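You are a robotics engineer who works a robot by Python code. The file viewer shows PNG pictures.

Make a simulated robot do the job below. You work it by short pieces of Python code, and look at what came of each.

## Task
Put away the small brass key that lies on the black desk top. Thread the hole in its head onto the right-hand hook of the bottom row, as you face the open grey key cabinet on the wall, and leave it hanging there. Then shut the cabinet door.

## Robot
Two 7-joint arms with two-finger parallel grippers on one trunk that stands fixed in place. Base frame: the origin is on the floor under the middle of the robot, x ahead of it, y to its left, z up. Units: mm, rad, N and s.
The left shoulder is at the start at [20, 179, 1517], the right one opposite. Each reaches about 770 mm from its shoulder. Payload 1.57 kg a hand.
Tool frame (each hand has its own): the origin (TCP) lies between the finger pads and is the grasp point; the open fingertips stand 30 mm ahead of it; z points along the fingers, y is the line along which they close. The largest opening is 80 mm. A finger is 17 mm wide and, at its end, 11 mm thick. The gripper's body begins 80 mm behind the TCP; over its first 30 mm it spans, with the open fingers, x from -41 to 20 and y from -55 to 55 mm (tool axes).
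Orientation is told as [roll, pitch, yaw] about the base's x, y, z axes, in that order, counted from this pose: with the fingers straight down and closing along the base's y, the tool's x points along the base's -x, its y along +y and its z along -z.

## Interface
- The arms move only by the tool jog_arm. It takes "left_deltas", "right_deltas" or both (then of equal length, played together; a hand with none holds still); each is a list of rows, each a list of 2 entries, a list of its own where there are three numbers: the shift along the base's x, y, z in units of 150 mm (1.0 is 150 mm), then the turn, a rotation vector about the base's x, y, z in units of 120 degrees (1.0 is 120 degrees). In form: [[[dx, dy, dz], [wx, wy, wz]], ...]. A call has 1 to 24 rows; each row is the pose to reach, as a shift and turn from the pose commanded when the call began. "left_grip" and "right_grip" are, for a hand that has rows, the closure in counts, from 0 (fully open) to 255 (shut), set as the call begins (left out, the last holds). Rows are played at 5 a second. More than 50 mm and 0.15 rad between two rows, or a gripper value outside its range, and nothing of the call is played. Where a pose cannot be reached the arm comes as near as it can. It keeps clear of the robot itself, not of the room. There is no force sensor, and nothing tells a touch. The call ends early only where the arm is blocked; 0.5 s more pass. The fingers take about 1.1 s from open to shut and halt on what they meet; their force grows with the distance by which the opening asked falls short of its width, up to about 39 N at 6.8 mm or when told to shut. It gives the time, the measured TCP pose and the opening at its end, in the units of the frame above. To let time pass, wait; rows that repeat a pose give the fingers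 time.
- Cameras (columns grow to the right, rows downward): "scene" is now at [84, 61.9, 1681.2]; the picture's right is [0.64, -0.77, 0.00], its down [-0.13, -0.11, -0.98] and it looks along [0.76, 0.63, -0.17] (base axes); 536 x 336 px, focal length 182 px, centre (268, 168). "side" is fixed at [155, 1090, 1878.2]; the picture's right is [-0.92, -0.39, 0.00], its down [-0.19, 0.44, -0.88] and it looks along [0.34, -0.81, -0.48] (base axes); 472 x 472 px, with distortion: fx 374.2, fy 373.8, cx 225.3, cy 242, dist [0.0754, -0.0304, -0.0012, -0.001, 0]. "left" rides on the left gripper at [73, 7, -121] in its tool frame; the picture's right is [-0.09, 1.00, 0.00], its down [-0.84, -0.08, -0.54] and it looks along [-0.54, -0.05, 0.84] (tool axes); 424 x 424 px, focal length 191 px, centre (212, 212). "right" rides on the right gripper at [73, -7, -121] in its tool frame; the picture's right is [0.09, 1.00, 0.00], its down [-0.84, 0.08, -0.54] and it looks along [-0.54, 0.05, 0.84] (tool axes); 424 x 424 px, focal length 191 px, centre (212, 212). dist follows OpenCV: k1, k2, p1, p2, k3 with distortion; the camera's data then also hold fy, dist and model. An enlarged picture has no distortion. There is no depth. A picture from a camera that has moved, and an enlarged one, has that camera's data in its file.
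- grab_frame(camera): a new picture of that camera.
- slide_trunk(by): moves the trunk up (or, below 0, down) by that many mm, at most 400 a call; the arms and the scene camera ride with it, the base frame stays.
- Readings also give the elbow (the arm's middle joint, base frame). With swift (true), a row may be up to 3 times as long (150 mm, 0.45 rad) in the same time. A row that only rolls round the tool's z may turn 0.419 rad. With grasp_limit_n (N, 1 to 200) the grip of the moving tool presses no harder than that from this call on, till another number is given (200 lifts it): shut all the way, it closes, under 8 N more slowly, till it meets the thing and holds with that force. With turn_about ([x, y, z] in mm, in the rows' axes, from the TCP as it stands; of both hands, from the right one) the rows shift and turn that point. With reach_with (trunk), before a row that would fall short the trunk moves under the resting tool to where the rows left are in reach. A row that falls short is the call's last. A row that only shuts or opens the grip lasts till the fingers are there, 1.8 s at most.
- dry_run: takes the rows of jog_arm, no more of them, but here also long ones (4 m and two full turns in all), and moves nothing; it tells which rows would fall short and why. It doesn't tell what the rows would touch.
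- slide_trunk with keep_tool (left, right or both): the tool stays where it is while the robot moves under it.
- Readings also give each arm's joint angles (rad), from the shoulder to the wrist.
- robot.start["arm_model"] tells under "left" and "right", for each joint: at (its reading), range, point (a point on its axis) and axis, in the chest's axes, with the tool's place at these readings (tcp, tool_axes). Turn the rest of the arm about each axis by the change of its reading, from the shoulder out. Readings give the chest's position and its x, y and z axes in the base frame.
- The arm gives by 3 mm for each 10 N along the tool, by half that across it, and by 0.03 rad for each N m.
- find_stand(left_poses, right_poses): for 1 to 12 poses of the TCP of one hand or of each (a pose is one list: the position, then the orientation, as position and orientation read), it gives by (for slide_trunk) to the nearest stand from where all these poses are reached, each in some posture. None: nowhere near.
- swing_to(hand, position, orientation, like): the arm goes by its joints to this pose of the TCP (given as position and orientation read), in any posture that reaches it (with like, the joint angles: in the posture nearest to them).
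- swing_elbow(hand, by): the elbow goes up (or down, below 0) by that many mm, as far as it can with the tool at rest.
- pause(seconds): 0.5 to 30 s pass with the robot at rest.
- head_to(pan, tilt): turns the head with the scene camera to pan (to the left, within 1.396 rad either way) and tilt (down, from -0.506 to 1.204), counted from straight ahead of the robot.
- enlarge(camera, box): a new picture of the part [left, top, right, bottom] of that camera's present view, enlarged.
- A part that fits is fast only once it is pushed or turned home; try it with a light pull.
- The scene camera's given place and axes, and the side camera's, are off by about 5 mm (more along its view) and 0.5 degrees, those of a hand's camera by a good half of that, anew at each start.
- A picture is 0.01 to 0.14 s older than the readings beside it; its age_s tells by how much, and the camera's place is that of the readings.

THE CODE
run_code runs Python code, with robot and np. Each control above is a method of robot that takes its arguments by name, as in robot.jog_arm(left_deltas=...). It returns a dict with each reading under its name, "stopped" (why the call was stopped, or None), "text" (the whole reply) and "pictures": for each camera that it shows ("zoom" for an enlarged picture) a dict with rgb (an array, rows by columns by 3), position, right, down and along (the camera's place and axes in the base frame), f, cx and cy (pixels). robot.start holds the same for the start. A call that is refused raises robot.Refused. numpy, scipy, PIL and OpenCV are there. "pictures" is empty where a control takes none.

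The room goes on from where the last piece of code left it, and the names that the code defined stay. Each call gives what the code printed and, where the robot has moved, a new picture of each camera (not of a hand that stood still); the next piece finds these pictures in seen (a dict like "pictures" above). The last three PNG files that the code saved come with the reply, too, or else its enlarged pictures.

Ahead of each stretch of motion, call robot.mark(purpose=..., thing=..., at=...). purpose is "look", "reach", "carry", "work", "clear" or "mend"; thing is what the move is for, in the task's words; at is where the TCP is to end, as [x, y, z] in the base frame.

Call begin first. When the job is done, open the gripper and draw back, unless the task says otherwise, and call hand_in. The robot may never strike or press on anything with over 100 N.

Request:
begin()

```text
The code runs in /workdir/runs/start0.
time: 0.0
left_position: [277.2, 294.7, 1700.8]
left_orientation: [-0.026, 0.007, 0.008]
left_width: 79.9
left_joint angles: [2.766, -0.316, 1.93, 1.262, 0.518, 2.011, 2.187]
left_elbow: [132.7, 114.2, 1777.2]
right_position: [274.9, 28.3, 1703.4]
right_orientation: [-0.001, 0.001, 0.0]
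right_width: 80.2
right_joint angles: [2.693, 0.059, -1.813, 1.021, -0.501, 2.011, -2.068]
right_elbow: [150.8, -167.4, 1775.2]
trunk travel left (down, up): [-570.0, 0.0]
chest position: [0.6, -0.3, 1517.0]
chest axes: [[1.0, 0.0, 0.0], [0.0, 1.0, 0.0], [0.0, 0.0, 1.0]]
head pan, tilt: [0.696, 0.176]
at 0 s; pictures: scene, right, left, side
```

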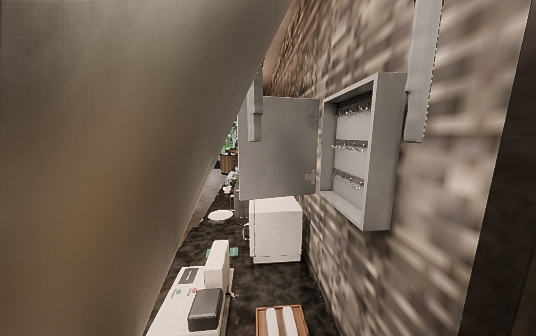

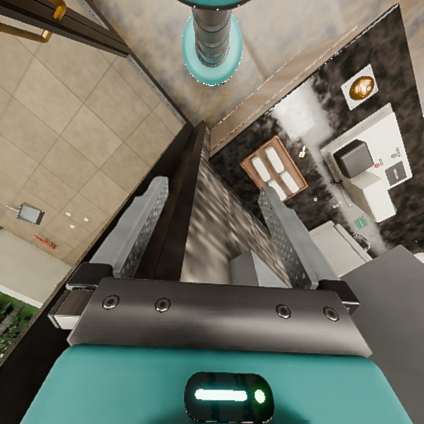

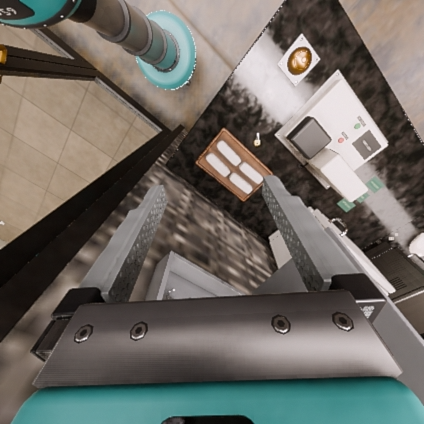

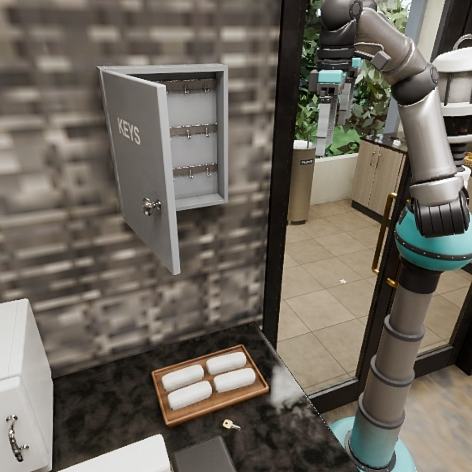

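```python
import json
print(robot.start.keys())
for k,v in robot.start.items():
    if k not in('pictures','text'): print(k,v)
for c,p in robot.start['pictures'].items():
    print(c,{k:v for k,v in p.items() if k!='rgb'})
r=robot.enlarge(camera='side',box=[205,400,260,455]); 
r=robot.enlarge(camera='side',box=[150,55,250,215])
r=robot.enlarge(camera='scene',box=[300,65,420,240])
```

```text
dict_keys(['stopped', 'text', 'time', 'left_position', 'left_orientation', 'left_width', 'left_joint angles', 'left_elbow', 'right_position', 'right_orientation', 'right_width', 'right_joint angles', 'right_elbow', 'trunk travel left (down, up)', 'chest position', 'chest axes', 'head pan, tilt', 'pictures', 'arm_model'])
stopped None
time 0.0
left_position [277.2, 294.7, 1700.8]
left_orientation [-0.026, 0.007, 0.008]
left_width 79.9
left_joint angles [2.766, -0.316, 1.93, 1.262, 0.518, 2.011, 2.187]
left_elbow [132.7, 114.2, 1777.2]
right_position [274.9, 28.3, 1703.4]
right_orientation [-0.001, 0.001, 0.0]
right_width 80.2
right_joint angles [2.693, 0.059, -1.813, 1.021, -0.501, 2.011, -2.068]
right_elbow [150.8, -167.4, 1775.2]
trunk travel left (down, up) [-570.0, 0.0]
chest position [0.6, -0.3, 1517.0]
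chest axes [[1.0, 0.0, 0.0], [0.0, 1.0, 0.0], [0.0, 0.0, 1.0]]
head pan, tilt [0.696, 0.176]
arm_model {'left': {'at': [2.7667, -0.31521, 1.92964, 1.26152, 0.51819, 2.00975, 2.18742], 'range': [[-1.15192, 2.96706], [-0.40143, 2.56563], [-2.56563, 2.56563], [0.03491, 2.51327], [-2.86234, 2.86234], [-2.00713, 2.00713], [-3.00197, 3.00197]], 'point': [[20.0, 113.2, 0.0], [20.0, 179.2, 0.0], [50.4, 152.1, 77.3], [133.6, 114.2, 261.6], [183.9, 163.0, 319.0], [278.7, 300.7, 392.9], [278.4, 299.3, 337.9]], 'axis': [[0.0, -1.0, 0.0], [-0.9306, 0.0, 0.3661], [-0.3481, 0.3099, -0.8847], [-0.8314, 0.3339, 0.4441], [-0.5185, -0.7536, -0.4041], [-0.8212, 0.5705, -0.0103], [0.0047, 0.0247, 0.9997]], 'slides': [False, False, False, False, False, False, False], 'tcp': [277.7, 295.5, 183.0], 'tool_axes': [[-0.9999, -0.0092, 0.0049], [-0.0093, 0.9997, -0.0247], [-0.0047, -0.0247, -0.9997]]}, 'right': {'at': [2.69252, 0.06004, -1.81322, 1.02172, -0.50073, 2.00992, -2.06839], 'range': [[-1.15192, 2.96706], [-0.40143, 2.56563], [-2.56563, 2.56563], [0.03491, 2.51327], [-2.86234, 2.86234], [-2.00713, 2.00713], [-3.00197, 3.00197]], 'point': [[20.0, -113.2, 0.0], [20.0, -179.2, 0.0], [57.9, -184.5, 78.6], [153.0, -169.3, 260.4], [197.1, -116.6, 319.4], [276.1, 28.7, 397.2], [276.1, 28.7, 342.2]], 'axis': [[0.0, -1.0, 0.0], [0.9008, 0.0, -0.4342], [0.4334, -0.06, 0.8992], [-0.8683, 0.2396, 0.4344], [0.4322, 0.7953, 0.4252], [-0.8786, 0.4775, 0.0], [0.0, -0.0001, -1.0]], 'slides': [False, False, False, False, False, False, False], 'tcp': [276.1, 28.7, 187.2], 'tool_axes': [[-1.0, 0.0002, 0.0], [0.0002, 1.0, -0.0001], [0.0, -0.0001, -1.0]]}}
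scene {'position': array([  84. ,   61.9, 1681.2]), 'right': array([ 0.6415, -0.7671,  0.    ]), 'down': array([-0.1342, -0.1122, -0.9846]), 'along': array([ 0.7553,  0.6316, -0.175 ]), 'f': 181.5, 'cx': 268.0, 'cy': 168.0, 'age_s': 0.025}
right {'position': array([ 202.6,   23.1, 1825.8]), 'right': array([-0.0932,  0.9957, -0.0012]), 'down': array([0.8365, 0.079 , 0.5423]), 'along': array([ 0.54  ,  0.0496, -0.8402]), 'f': 191.2, 'cx': 212.0, 'cy': 212.0, 'age_s': 0.012}
left {'position': array([ 206.1,  304.7, 1821.1]), 'right': array([ 0.0835,  0.9962, -0.0256]), 'down': array([ 0.84  , -0.0565,  0.5397]), 'along': array([ 0.5362, -0.0666, -0.8415]), 'f': 191.2, 'cx': 212.0, 'cy': 212.0, 'age_s': 0.045}
side {'position': array([ 155. , 1090. , 1878.2]), 'right': array([-0.9205, -0.3907,  0.    ]), 'down': array([-0.1875,  0.4418, -0.8773]), 'along': array([ 0.3428, -0.8076, -0.48  ]), 'f': 374.2, 'cx': 225.3, 'cy': 242.0, 'fy': 373.8, 'dist': array([ 0.0754, -0.0304, -0.0012, -0.001 ,  0.    ]), 'model': 'radial', 'age_s': 0.025}
at 0 s; pictures: 002_zoom.png, 003_zoom.png, 004_zoom.png
```

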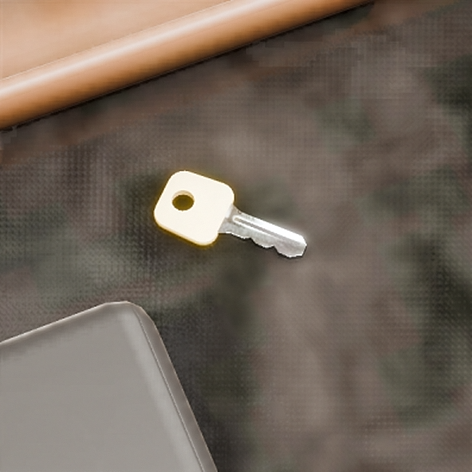

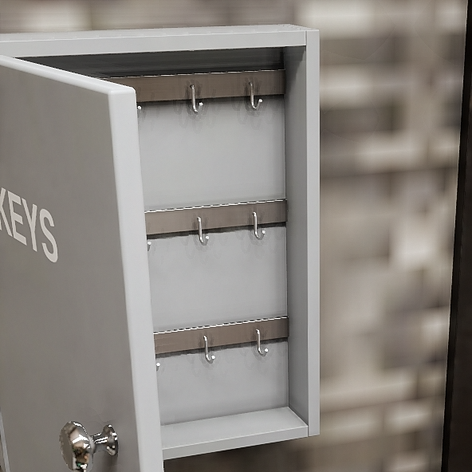

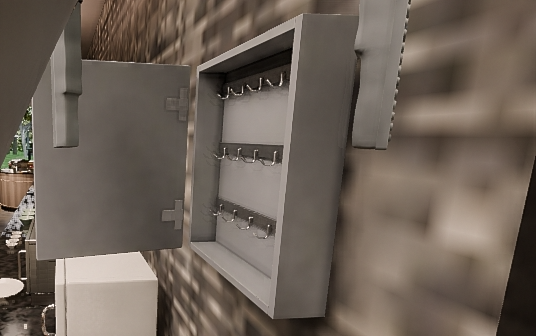

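```python
import cv2, os
from PIL import Image
from scipy.spatial.transform import Rotation as Rot
np.set_printoptions(precision=3,suppress=True)
def ray(p,u,v):
    if 'dist' in p and p['dist'] is not None:
        K=np.array([[p['f'],0,p['cx']],[0,p.get('fy',p['f']),p['cy']],[0,0,1]])
        xy=cv2.undistortPoints(np.array([[[u,v]]],float),K,np.array(p['dist']))[0,0]
    else:
        xy=[(u-p['cx'])/p['f'],(v-p['cy'])/p.get('fy',p['f'])]
    d=xy[0]*np.array(p['right'])+xy[1]*np.array(p['down'])+np.array(p['along'])
    return np.array(p['position'],float),d/np.linalg.norm(d)
def proj(p,X):
    d=np.array(X,float)-p['position']
    z=d@p['along'];x=d@p['right']/z;y=d@p['down']/z
    if 'dist' in p and p['dist'] is not None:
        k1,k2,p1,p2,k3=p['dist'];r2=x*x+y*y
        s=1+k1*r2+k2*r2*r2+k3*r2**3
        x,y=x*s+2*p1*x*y+p2*(r2+2*x*x),y*s+p1*(r2+2*y*y)+2*p2*x*y
    return np.array([p['cx']+p['f']*x,p['cy']+p.get('fy',p['f'])*y])
def tri(*rs):
    A=np.zeros((3,3));b=np.zeros(3)
    for o,d in rs:
        M=np.eye(3)-np.outer(d,d);A+=M;b+=M@o
    X=np.linalg.solve(A,b)
    return X,[float(np.round(np.linalg.norm(np.cross(X-o,d)),2)) for o,d in rs]
def onplane(r,n,c):
    o,d=r;n=np.array(n,float);return o+d*(c-o@n)/(d@n)
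Z={}
def zoom(name,cam,box,show=True):
    r=robot.enlarge(camera=cam,box=list(map(float,box)))
    p=r['pictures']['zoom'];Z[name]=p
    return p
def save(name,scale=2,fn=None):
    im=Image.fromarray(Z[name]['rgb']);im=im.resize((im.width*scale,im.height*scale),Image.BICUBIC);im.save(fn or name+'.png')
p=zoom('s_hook','side',[165,145,231,211]);print({k:v for k,v in p.items() if k!='rgb'},p['rgb'].shape)
p=zoom('c_hook','scene',[310,155,400,240]);print({k:v for k,v in p.items() if k!='rgb'},p['rgb'].shape)
p=zoom('l_key','left',[225,105,295,175]);print({k:v for k,v in p.items() if k!='rgb'},p['rgb'].shape)
for n in Z: save(n)
```

```text
{'position': array([ 155. , 1090. , 1878.2]), 'right': array([-0.92 , -0.391,  0.   ]), 'down': array([-0.188,  0.442, -0.877]), 'along': array([ 0.343, -0.808, -0.48 ]), 'f': 2683.1, 'cx': 431.2, 'cy': 692.8, 'age_s': 0.025} (472, 472, 3)
{'position': array([  84. ,   61.9, 1681.2]), 'right': array([ 0.641, -0.767,  0.   ]), 'down': array([-0.134, -0.112, -0.985]), 'along': array([ 0.755,  0.632, -0.175]), 'f': 717.3, 'cx': -75.9, 'cy': 51.4, 'age_s': 0.025} (336, 536, 3)
{'position': array([ 206.1,  304.7, 1821.1]), 'right': array([ 0.084,  0.996, -0.026]), 'down': array([ 0.84 , -0.057,  0.54 ]), 'along': array([ 0.536, -0.067, -0.842]), 'f': 1157.9, 'cx': -78.7, 'cy': 648.1, 'age_s': 0.045} (424, 424, 3)
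at 0 s; pictures: s_hook.png, c_hook.png, l_key.png
```

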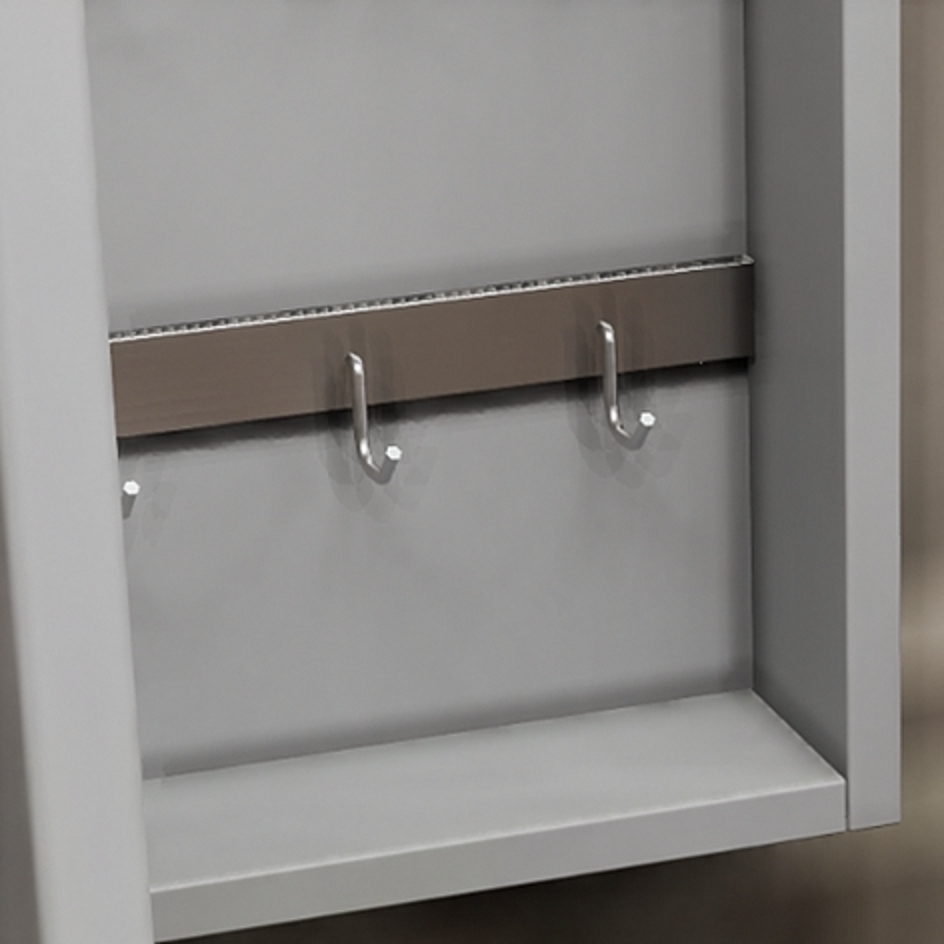

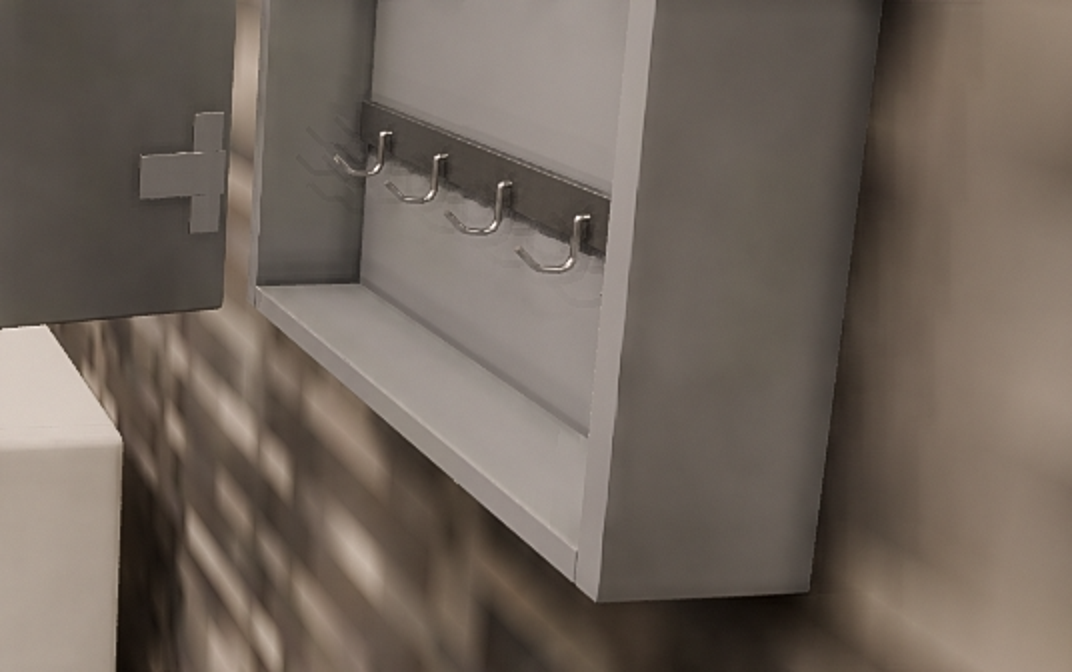

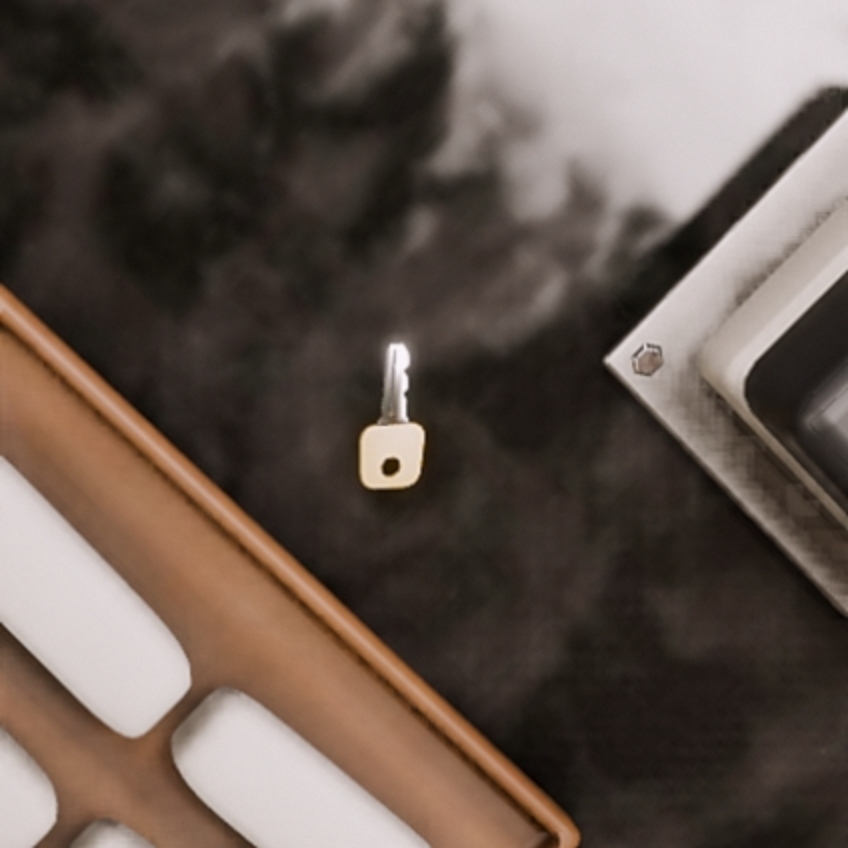

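```python
def R2(name,u,v,s=2): # pixel in saved, scaled picture
    return ray(Z[name],u/s,v/s)
print('tip',tri(R2('s_hook',647,419),R2('c_hook',518,251)))
print('tip2',tri(R2('s_hook',394,453),R2('c_hook',447,214)))
print('tip3',tri(R2('s_hook',131,488),R2('c_hook',387,184)))
print('root',tri(R2('s_hook',604,326),R2('c_hook',587,218)))
print('root2',tri(R2('s_hook',352,358),R2('c_hook',509,184)))
print('cab front bottom right',tri(R2('s_hook',900,822),R2('c_hook',597,601)))
print('cab front bottom right in',tri(R2('s_hook',845,781),R2('c_hook',577,550)))
p=zoom('s_key','side',[210,405,254,449])
p=zoom('r_key','right',[272,120,332,180])
p=zoom('l_key2','left',[242,125,272,155])
for n in ['s_key','r_key','l_key2']: save(n)
```

```text
tip (array([ 583.349,  187.997, 1546.703]), [1.73, 1.73])
tip2 (array([ 620.189,  222.759, 1546.137]), [1.98, 1.98])
tip3 (array([ 657.228,  257.978, 1545.437]), [1.98, 1.98])
root (array([ 599.955,  171.468, 1557.901]), [1.34, 1.34])
root2 (array([ 637.028,  206.461, 1557.353]), [1.53, 1.53])
cab front bottom right (array([ 546.884,  147.244, 1451.635]), [0.25, 0.25])
cab front bottom right in (array([ 555.434,  155.804, 1462.434]), [0.16, 0.16])
at 0 s; pictures: s_key.png, r_key.png, l_key2.png
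```

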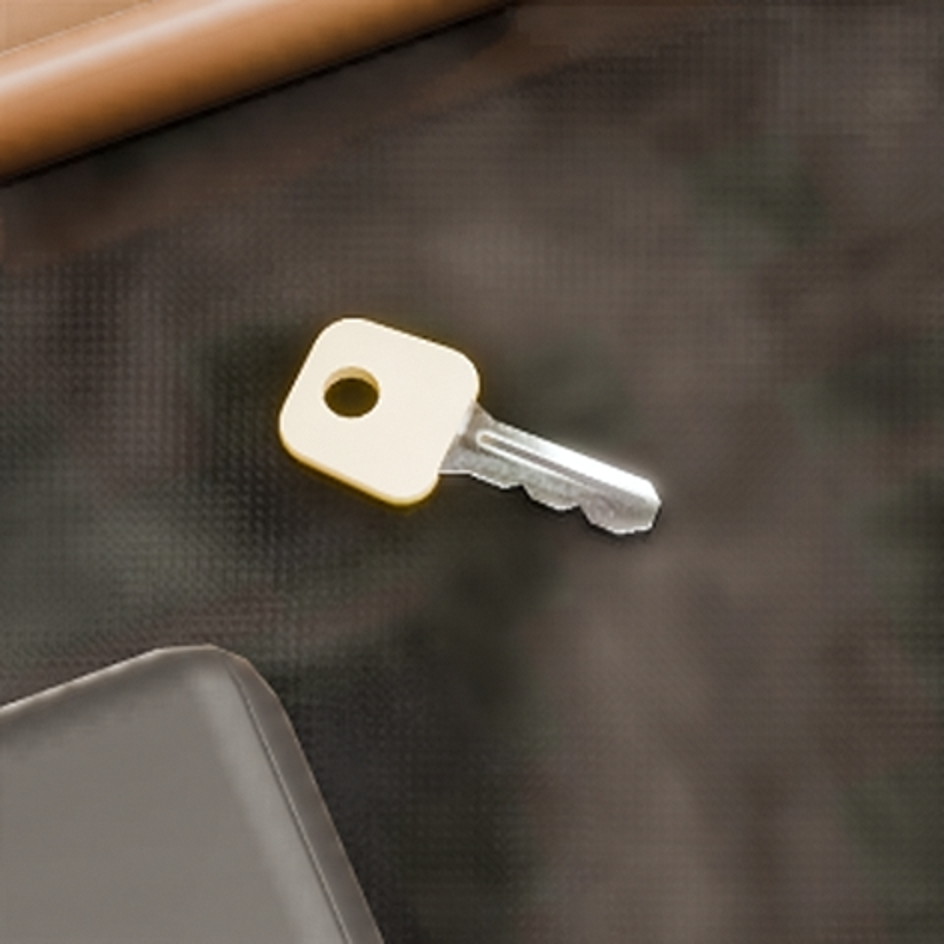

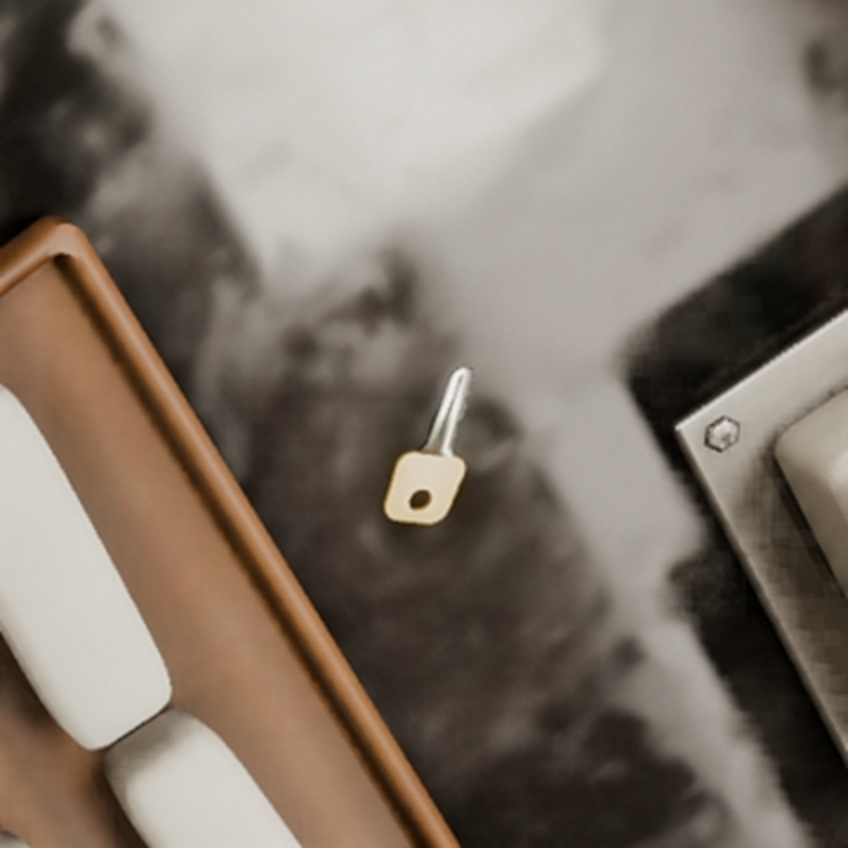

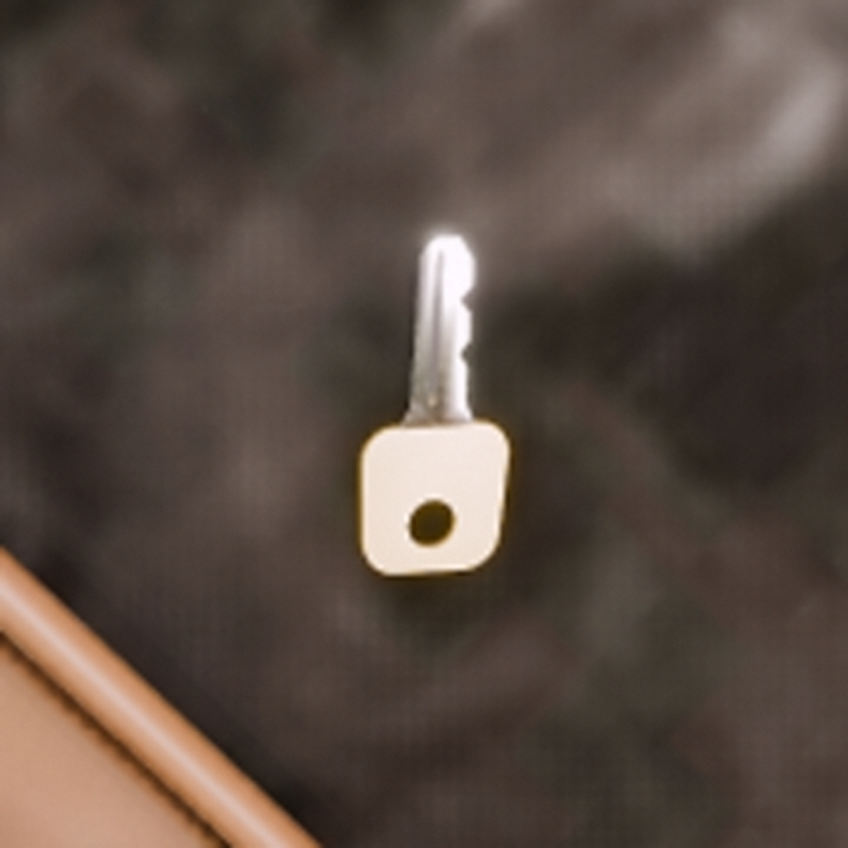

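```python
H,e=tri(R2('s_key',351,391),R2('r_key',420,499),R2('l_key2',432,523));print('hole',H,e)
print(tri(R2('r_key',420,499),R2('l_key2',432,523)),tri(R2('s_key',351,391),R2('l_key2',432,523)))
T,e=tri(R2('s_key',659,513),R2('r_key',464,367),R2('l_key2',447,235));print('tip',T,e)
z=H[2]
for nm,(u,v) in dict(hole=(351,391),hl=(323,391),hr=(379,391),ht=(351,366),hb=(351,416),tip=(659,513),top=(300,372),sideA=(410,335),sideB=(340,475),neck=(458,437),a1=(380,322),a2=(455,350),b1=(300,458),b2=(385,497)).items():
    print(nm,onplane(R2('s_key',u,v),[0,0,1],z))
for nm,(u,v) in dict(hole=(432,523),tip=(447,235),top=(428,573),L=(361,500),R=(507,495),neck=(438,423),bl=(417,330),br=(471,330)).items():
    print(nm,onplane(R2('l_key2',u,v),[0,0,1],z))
p=zoom('s_cab','side',[40,50,280,290])
p=zoom('c_cab','scene',[220,60,420,245])
for n in ['s_cab','c_cab']: save(n)
im=Image.fromarray(robot.start['pictures']['left']['rgb']).resize((1272,1272),Image.BICUBIC);im.save('l0.png')
```

```text
hole [421.36  463.571 935.356] [3.61, 2.56, 2.9]
(array([426.539, 468.537, 921.694]), [0.1, 0.1]) (array([419.493, 465.184, 938.866]), [2.66, 2.66])
tip [378.936 463.789 934.41 ] [3.77, 2.94, 3.18]
hole [417.717 463.18  935.356]
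hl [421.041 464.591 935.356]
hr [414.393 461.769 935.356]
ht [419.114 459.865 935.356]
hb [416.328 466.475 935.356]
tip [374.978 463.78  935.356]
top [424.847 463.238 935.356]
sideA [413.806 452.733 935.356]
sideB [414.377 474.724 935.356]
neck [402.534 463.866 935.356]
a1 [418.121 452.508 935.356]
a2 [407.604 452.466 935.356]
b1 [420.021 474.517 935.356]
b2 [407.899 475.326 935.356]
hole [423.085 466.044 935.356]
tip [380.361 466.478 935.356]
top [430.727 465.748 935.356]
L [418.708 454.829 935.356]
R [419.72  477.535 935.356]
neck [407.994 466.32  935.356]
bl [393.895 462.497 935.356]
br [394.546 470.774 935.356]
at 0 s; pictures: s_cab.png, c_cab.png, l0.png
```

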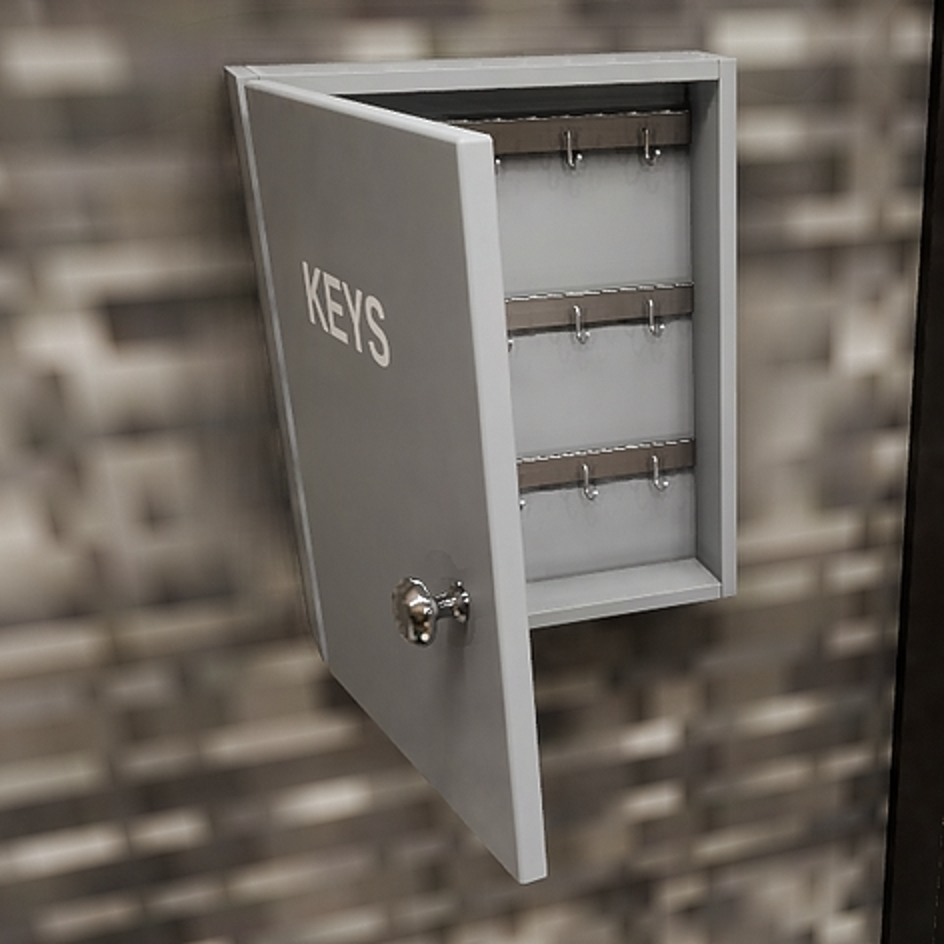

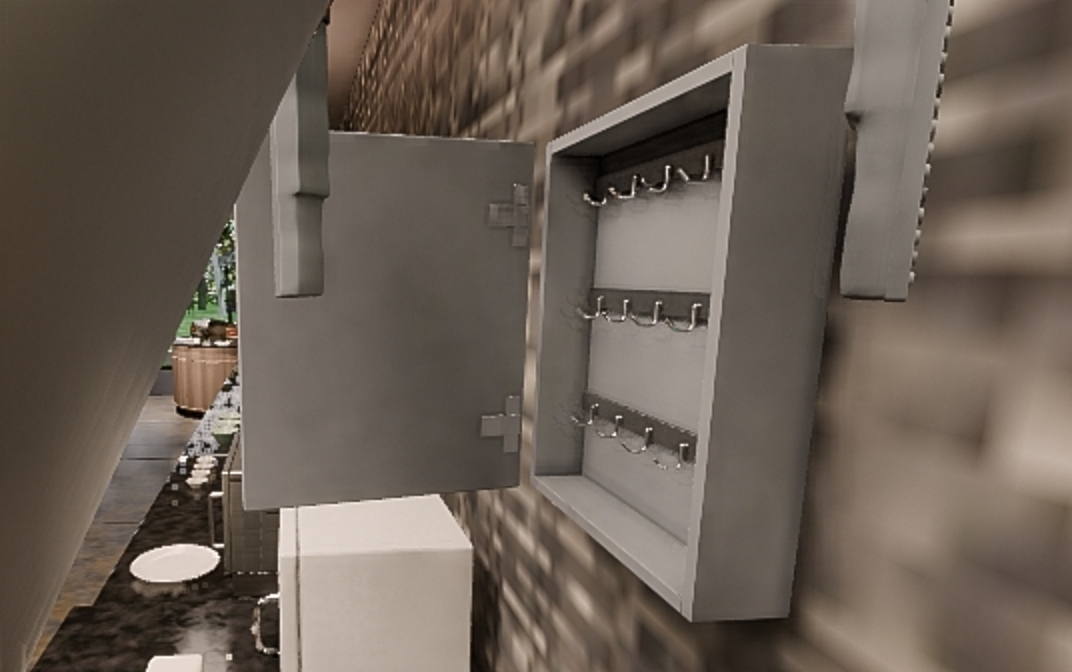

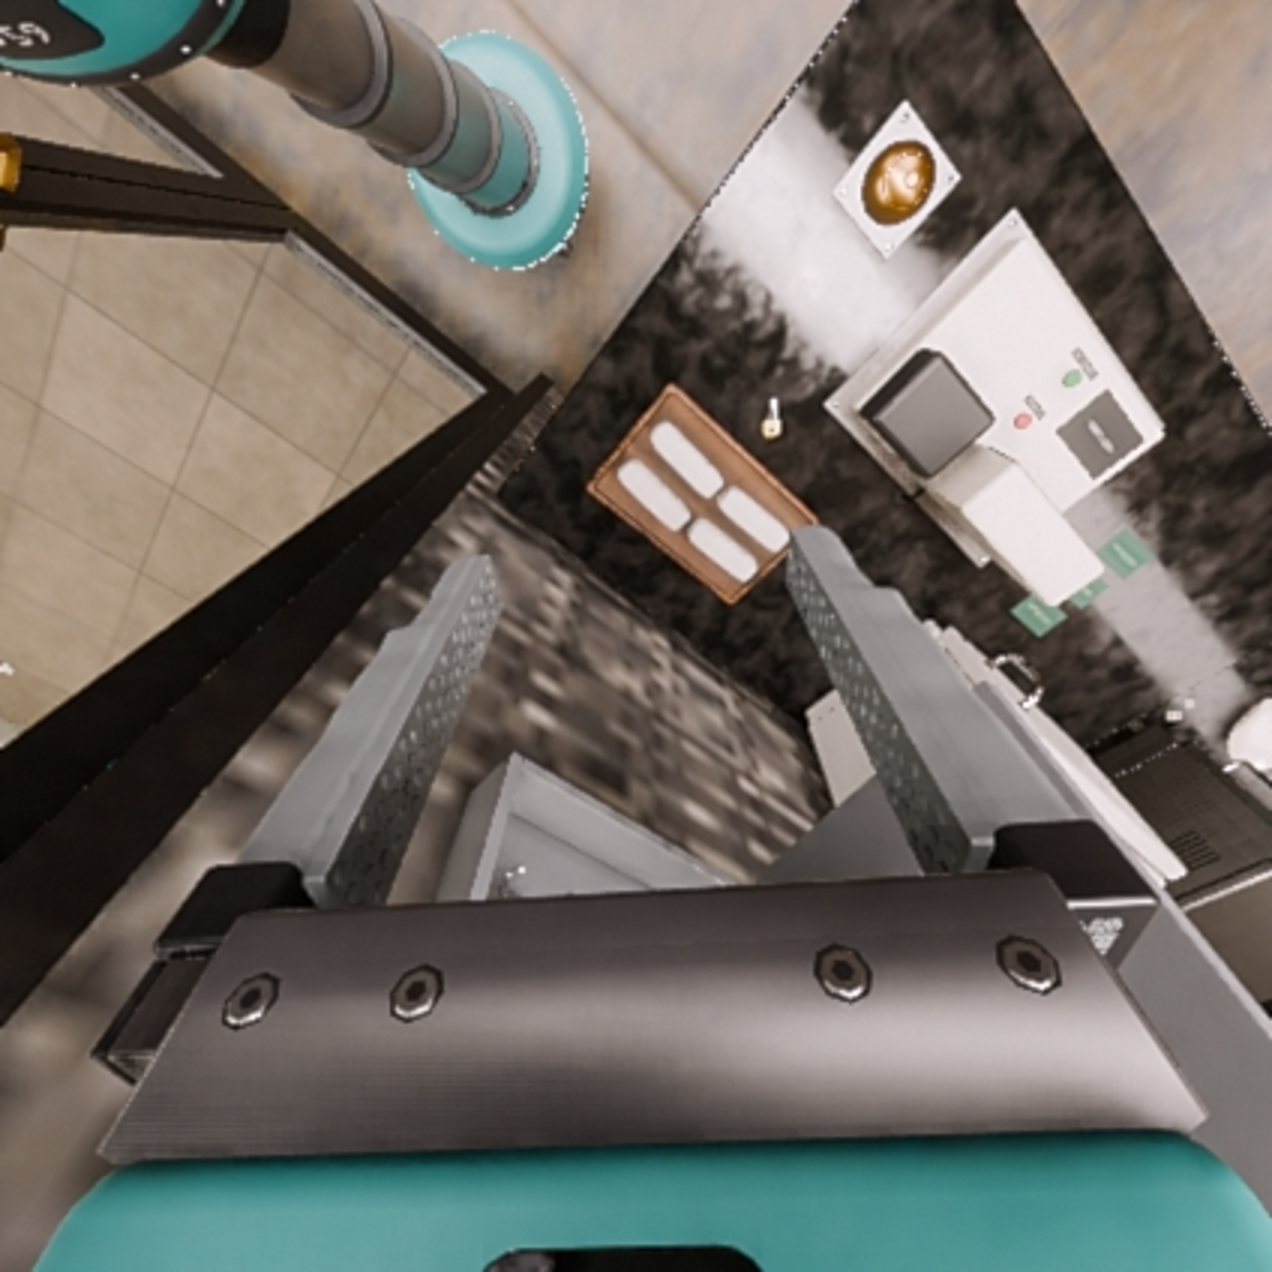

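```python
P={}
for nm,a,b in [('fr_top_r',(736,59),(747,45)),('fr_bot_r',(736,595),(692,621)),('door_bot_free_in',(547,877),(247,510)),('fr_top_l',(226,67),(548,143))]:
    P[nm],e=tri(R2('s_cab',*a),R2('c_cab',*b));print(nm,P[nm],e)
ang=np.arctan2(257.978-187.997,657.228-583.349);print(np.degrees(ang))
d=P['fr_top_l']-P['fr_top_r'];print(np.degrees(np.arctan2(d[1],d[0])),np.linalg.norm(d))
ea=np.array([np.cos(ang),np.sin(ang),0]);en=np.array([-np.sin(ang),np.cos(ang),0]);ez=np.array([0,0,1.])
O=np.array([546.9,147.2,0])
def cab(X): X=np.array(X)-O;return np.array([X@ea,X@en,X[2]])
def uncab(a,n,z): return O+a*ea+n*en+z*ez
for k in P: print(k,cab(P[k]))
print('tip',cab([583.349,187.997,1546.703]),'root',cab([599.955,171.468,1557.901]))
print('back bottom',cab(onplane(R2('c_hook',808,591),ez,1451.6)))
print('inner back corner',cab(onplane(R2('s_hook',752,689),ez,1462.4)))
print('door hinge bot in',cab(onplane(R2('c_cab',518,486),ez,P['door_bot_free_in'][2])))
print('door hinge bot out',cab(onplane(R2('s_cab',328,668),ez,P['door_bot_free_in'][2])))
print('door free bot out',cab(onplane(R2('s_cab',522,884),ez,P['door_bot_free_in'][2])))
# hook profile from scene camera on plane a = tip
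a0=cab([583.349,187.997,1546.703])[0]
for uv in [(518,251),(536,268),(556,271),(572,265),(577,245),(579,219),(587,218)]:
    print(uv,cab(onplane(R2('c_hook',*uv),ea,O@ea+a0)))
p=zoom('c_hook2','scene',[345,172,372,196]);save('c_hook2')
p=zoom('s_hook2','side',[200,162,218,180]);save('s_hook2')
```

```text
fr_top_r [ 547.665  148.05  1811.551] [0.85, 0.85]
fr_bot_r [ 547.261  146.928 1451.723] [0.35, 0.35]
door_bot_free_in [ 492.555  532.698 1453.461] [1.57, 1.57]
fr_top_l [ 765.231  361.556 1814.807] [0.75, 0.75]
43.44790549504346
44.460327469890935 304.845254029573
fr_top_r [   1.14     0.091 1811.551]
fr_bot_r [   0.075   -0.446 1451.723]
door_bot_free_in [ 225.65   317.244 1453.461]
fr_top_l [ 305.92     5.477 1814.807]
tip [  54.518    4.553 1546.703] root [  55.207  -18.867 1557.901]
back bottom [   2.269  -69.916 1451.6  ]
inner back corner [  12.903  -54.099 1462.4  ]
door hinge bot in [ 286.669   26.399 1453.461]
door hinge bot out [ 298.482   26.391 1453.461]
door free bot out [ 239.09   321.724 1453.461]
(518, 251) [  54.518    4.017 1548.361]
(536, 268) [  54.518   -2.721 1542.338]
(556, 271) [  54.518   -9.76  1541.162]
(572, 265) [  54.518  -15.137 1543.154]
(577, 245) [  54.518  -16.238 1550.084]
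(579, 219) [  54.518  -16.103 1559.069]
(587, 218) [  54.518  -18.841 1559.369]
at 0 s; pictures: c_hook2.png, s_hook2.png
```

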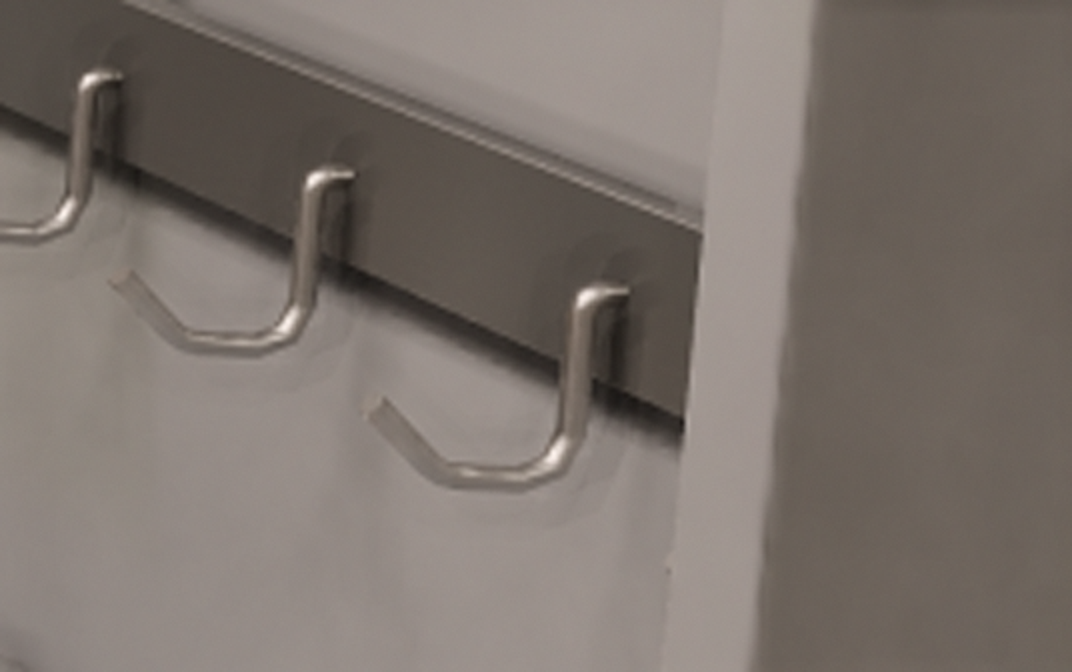

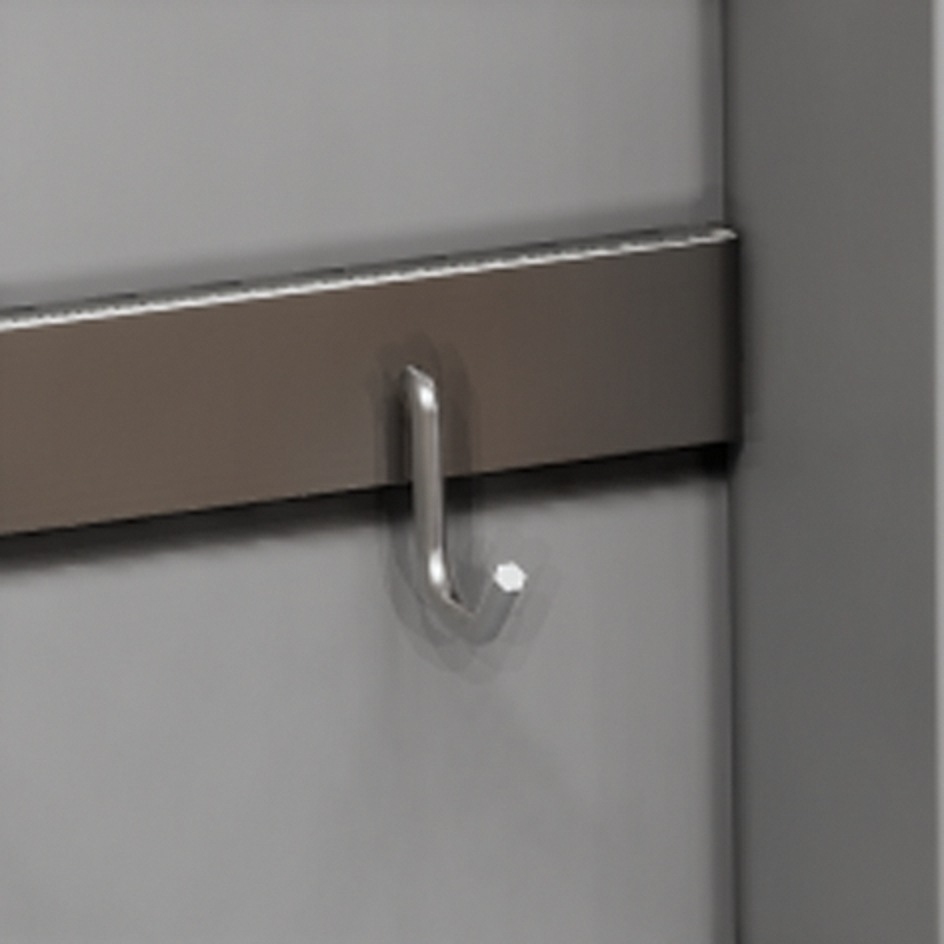

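```python
from scipy.optimize import least_squares
AM=robot.start['arm_model']
R0=np.diag([-1.,1,-1])
def o2R(o): return Rot.from_euler('xyz',o).as_matrix()@R0
def R2o(R): return Rot.from_matrix(R@R0.T).as_euler('xyz')
def fk(q,hand='left',chest=(0.6,-0.3,1517)):
    m=AM[hand];R=np.eye(3);t=np.zeros(3);pts=[]
    for i in range(7):
        p=np.array(m['point'][i]);a=np.array(m['axis'][i]);a=a/np.linalg.norm(a)
        pts.append(R@p+t+chest)
        Ri=Rot.from_rotvec(a*(q[i]-m['at'][i])).as_matrix()
        t=R@(p-Ri@p)+t;R=R@Ri
    return R@np.array(m['tcp'])+t+chest,R@np.array(m['tool_axes']).T,np.array(pts)
rng=np.array(AM['left']['range'])
def ik(p,R,q0,cz=1517,hand='left',w=0.01):
    def f(q):
        x,Rq,_=fk(q,hand,np.array([0.6,-0.3,cz]))
        return np.r_[(x-p)/100,Rot.from_matrix(Rq@R.T).as_rotvec()*2,w*(q-q0)]
    s=least_squares(f,np.clip(q0,rng[:,0]+0.02,rng[:,1]-0.02),bounds=(rng[:,0]+0.01,rng[:,1]-0.01))
    return s.x,np.linalg.norm(s.fun[:6])
q0=np.array(robot.start['left_joint angles'])
print(fk(q0)[0],R2o(fk(q0)[1]))
print(fk(np.zeros(7)))
def Rhang(tilt,camtop):
    z=-en*np.cos(tilt)-ez*np.sin(tilt); up=-en*np.sin(tilt)+ez*np.cos(tilt)
    x=up if camtop else -up
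    return np.c_[x,np.cross(z,x),z]
tip=np.array([583.3,188,1546.7])
rs=np.random.RandomState(0)
def survey(p,R,cz,n=25):
    out=[]
    for k in range(n):
        qq=rs.uniform(rng[:,0],rng[:,1]);q,e=ik(p,R,qq,cz,w=0.001)
        if e<0.01: out.append(q)
    out.sort(key=lambda q:q[0])
    for q in out: print('  ',q,fk(q,'left',np.array([0.6,-0.3,cz]))[2][3].round(0))
for yaw in (0,np.pi):
    print('grasp yaw',yaw);survey(np.array([415,464,965.]),o2R([0,0,yaw]),1317,12)
for ct in (False,True):
    R=Rhang(0.4,ct);print('hang',ct,R2o(R));survey(tip-30*R[:,2],R,1517,12)
```

```text
[ 278.288  294.736 1699.772] [-0.025  0.007  0.008]
(array([ 20.683, 179.022, 747.065]), array([[-1.,  0., -0.],
       [ 0.,  1.,  0.],
       [ 0., -0., -1.]]), array([[  20.6  ,  112.9  , 1517.   ],
       [  20.6  ,  178.9  , 1517.   ],
       [  20.617,  178.886, 1429.628],
       [  48.982,  178.89 , 1225.862],
       [  20.66 ,  178.933, 1139.815],
       [  20.606,  179.001,  957.032],
       [  20.661,  178.992,  902.013]]))
grasp yaw 0
   [ 0.625  0.904 -0.384  1.101 -2.196  1.615  2.992] [ 152.  401. 1180.]
   [ 0.659  0.949 -0.495  1.103  1.028 -1.571 -0.12 ] [ 151.  408. 1189.]
   [0.742 0.294 0.704 1.101 2.852 1.838 2.354] [ 221.  281. 1130.]
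   [ 0.813  0.224  0.854  1.102 -0.478 -1.799 -0.889] [ 236.  264. 1139.]
   [ 1.124  1.122 -1.405  1.103  1.507 -1.272 -0.026] [ 159.  429. 1256.]
   [ 1.213  0.069  1.55   1.102 -1.23  -1.451 -1.188] [ 291.  227. 1216.]
   [1.757 0.356 2.556 1.102 0.735 0.818 2.127] [ 288.  295. 1343.]
grasp yaw 3.141592653589793
   [ 0.624  0.904 -0.383  1.102  0.945 -1.616  2.992] [ 152.  401. 1180.]
   [ 0.828  1.058 -0.882  1.101 -1.88   1.431 -0.058] [ 152.  422. 1221.]
   [ 1.159  0.073  1.461  1.101  2.     1.505 -1.166] [ 286.  228. 1204.]
   [ 1.172  0.072  1.483  1.101  1.978  1.492 -1.172] [ 287.  228. 1207.]
   [ 1.283  0.073  1.666  1.101  1.798  1.378 -1.209] [ 296.  228. 1233.]
hang False [-0.    -1.171 -0.812]
   [-0.804  2.185  0.829  1.425  2.852 -0.628 -0.971] [ 167.  405. 1631.]
   [-0.61   2.362  0.411  1.425 -2.852 -0.628 -1.369] [ 165.  376. 1678.]
   [ 1.13   0.62  -0.164  1.426  1.369 -1.463 -0.424] [ 249.  344. 1440.]
   [ 1.289  0.892 -0.642  1.425  1.716 -1.146 -0.414] [ 215.  395. 1484.]
   [ 1.645  1.04  -1.247  1.425  2.061 -0.891 -0.512] [ 190.  416. 1539.]
   [ 1.736  1.051 -1.384  1.425 -1.003  0.847  2.595] [ 186.  418. 1550.]
   [ 1.853  1.057 -1.557  1.425 -0.902  0.796  2.546] [ 182.  419. 1564.]
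   [ 2.461  0.868 -2.556  1.425  0.023  0.611  1.955] [ 165.  391. 1658.]
   [2.461 0.025 2.556 1.425 1.615 1.316 1.206] [ 222.  202. 1728.]
hang True [0.    1.171 2.329]
   [-0.545  2.541  0.138  1.425  0.728  0.726 -1.65 ] [ 170.  340. 1710.]
   [-0.543  2.556  0.118  1.425  0.758  0.737 -1.667] [ 171.  337. 1712.]
   [-0.542  2.556  0.118  1.425 -2.384 -0.737  1.475] [ 171.  337. 1712.]
   [ 1.142  0.303  0.228  1.424 -2.156  1.778 -0.555] [ 283.  272. 1428.]
   [ 1.885  1.057 -1.605  1.425  2.269 -0.783  2.531] [ 180.  419. 1568.]
   [ 2.165  1.021 -2.028  1.425  2.572 -0.679  2.354] [ 172.  414. 1604.]
   [ 2.253 -0.186  2.169  1.425 -1.183 -1.627  1.274] [ 256.  148. 1688.]
at 0 s; pictures: none, as the robot has not moved
```

```python
p=zoom('l_dev','left',[255,90,395,230]);save('l_dev')
p=zoom('r_dev','right',[290,100,424,234]);save('r_dev')
p=zoom('c_dev','scene',[140,225,310,336]);save('c_dev')
for cz in (1367,1337):
    qg,e=ik(np.array([415,464,965.]),o2R([0,0,np.pi]),np.array([0.828,1.058,-0.882,1.101,-1.88,1.431,-0.058]),cz);print(qg,e)
    R=Rhang(0.4,True)
    qh,e=ik(tip-30*R[:,2],R,qg,cz);print(qh,e,fk(qh,'left',np.array([0.6,-0.3,cz]))[2][3])
    qp,e=ik(np.array([415,464,1100.]),o2R([0,0,np.pi]),qg,cz);print(qp,e)
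    for s in np.linspace(0,1,11):
        q=q0+(qp-q0)*s;x,R,pts=fk(q,'left',np.array([0.6,-0.3,cz]));print('  ',x.round(0),cab(x).round(0),R[:,2].round(2),pts[3].round(0),cab(pts[5]).round(0))
```

```text
[ 0.784  0.972 -0.902  0.957 -1.901  1.321 -0.119] 2.4741519815134353e-05
[ 1.747  0.626 -0.575  0.973 -1.587  1.491 -0.416] 0.00010096878597281798 [ 257.617  336.937 1433.442]
[ 0.954  1.139 -0.841  1.231 -1.854  1.634 -0.009] 3.181613619491241e-05
   [ 278.  295. 1550.] [ -94.  292. 1550.] [-0.01 -0.03 -1.  ] [ 134.  114. 1628.] [ -89.  295. 1760.]
   [ 209.  390. 1530.] [ -78.  409. 1530.] [-0.3   0.04 -0.95] [ 177.  157. 1613.] [ -38.  358. 1730.]
   [ 122.  435. 1543.] [-110.  501. 1543.] [-0.64 -0.02 -0.77] [ 213.  199. 1587.] [ -11.  412. 1705.]
   [  58.  425. 1594.] [-164.  538. 1594.] [-0.86 -0.21 -0.46] [ 240.  239. 1551.] [  -1.  446. 1691.]
   [  55.  374. 1664.] [-201.  503. 1664.] [-0.86 -0.5  -0.1 ] [ 257.  275. 1509.] [   2.  455. 1686.]
   [ 128.  305. 1713.] [-195.  403. 1713.] [-0.6  -0.79  0.15] [ 264.  309. 1465.] [  10.  436. 1681.]
   [ 260.  251. 1700.] [-137.  273. 1700.] [-0.17 -0.97  0.18] [ 259.  339. 1420.] [  29.  396. 1662.]
   [ 400.  235. 1604.] [ -46.  165. 1604.] [ 0.24 -0.97 -0.06] [ 244.  367. 1379.] [  58.  347. 1617.]
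   [ 493.  270. 1441.] [  46.  126. 1441.] [ 0.43 -0.77 -0.47] [ 220.  392. 1343.] [  91.  306. 1538.]
   [ 500.  352. 1254.] [ 107.  181. 1254.] [ 0.34 -0.42 -0.84] [ 186.  415. 1316.] [ 116.  293. 1431.]
   [ 415.  464. 1100.] [ 122.  321. 1100.] [ 0. -0. -1.] [ 147.  434. 1301.] [ 122.  321. 1310.]
[ 0.807  1.027 -0.891  1.051 -1.889  1.387 -0.078] 7.385332606132316e-06
[ 1.874  0.561 -0.598  0.799 -1.611  1.53  -0.466] 0.0001882095685668182 [ 256.917  320.303 1435.625]
[ 1.013  1.15  -0.828  1.25  -1.851  1.71  -0.003] 2.31715195213408e-05
   [ 278.  295. 1520.] [ -94.  292. 1520.] [-0.01 -0.03 -1.  ] [ 134.  114. 1598.] [ -89.  295. 1730.]
   [ 208.  389. 1500.] [ -80.  409. 1500.] [-0.3   0.03 -0.95] [ 175.  158. 1584.] [ -39.  360. 1701.]
   [ 120.  432. 1512.] [-113.  500. 1512.] [-0.62 -0.04 -0.78] [ 210.  200. 1559.] [ -13.  416. 1676.]
   [  55.  422. 1560.] [-168.  538. 1560.] [-0.84 -0.24 -0.49] [ 237.  240. 1524.] [  -5.  453. 1662.]
   [  49.  371. 1628.] [-208.  505. 1628.] [-0.84 -0.53 -0.15] [ 254.  277. 1484.] [  -4.  464. 1659.]
   [ 118.  304. 1677.] [-204.  409. 1677.] [-0.58 -0.81  0.1 ] [ 260.  310. 1442.] [   2.  448. 1656.]
   [ 244.  252. 1669.] [-148.  284. 1669.] [-0.17 -0.98  0.13] [ 256.  341. 1399.] [  19.  409. 1642.]
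   [ 382.  238. 1582.] [ -58.  179. 1582.] [ 0.23 -0.97 -0.1 ] [ 242.  369. 1358.] [  47.  360. 1602.]
   [ 477.  273. 1428.] [  36.  139. 1428.] [ 0.42 -0.77 -0.48] [ 219.  394. 1323.] [  82.  317. 1530.]
   [ 491.  354. 1250.] [ 102.  189. 1250.] [ 0.33 -0.41 -0.85] [ 186.  416. 1296.] [ 111.  300. 1428.]
   [ 415.  464. 1100.] [ 122.  321. 1100.] [ 0. -0. -1.] [ 148.  436. 1280.] [ 122.  321. 1310.]
at 0 s; pictures: l_dev.png, r_dev.png, c_dev.png
```

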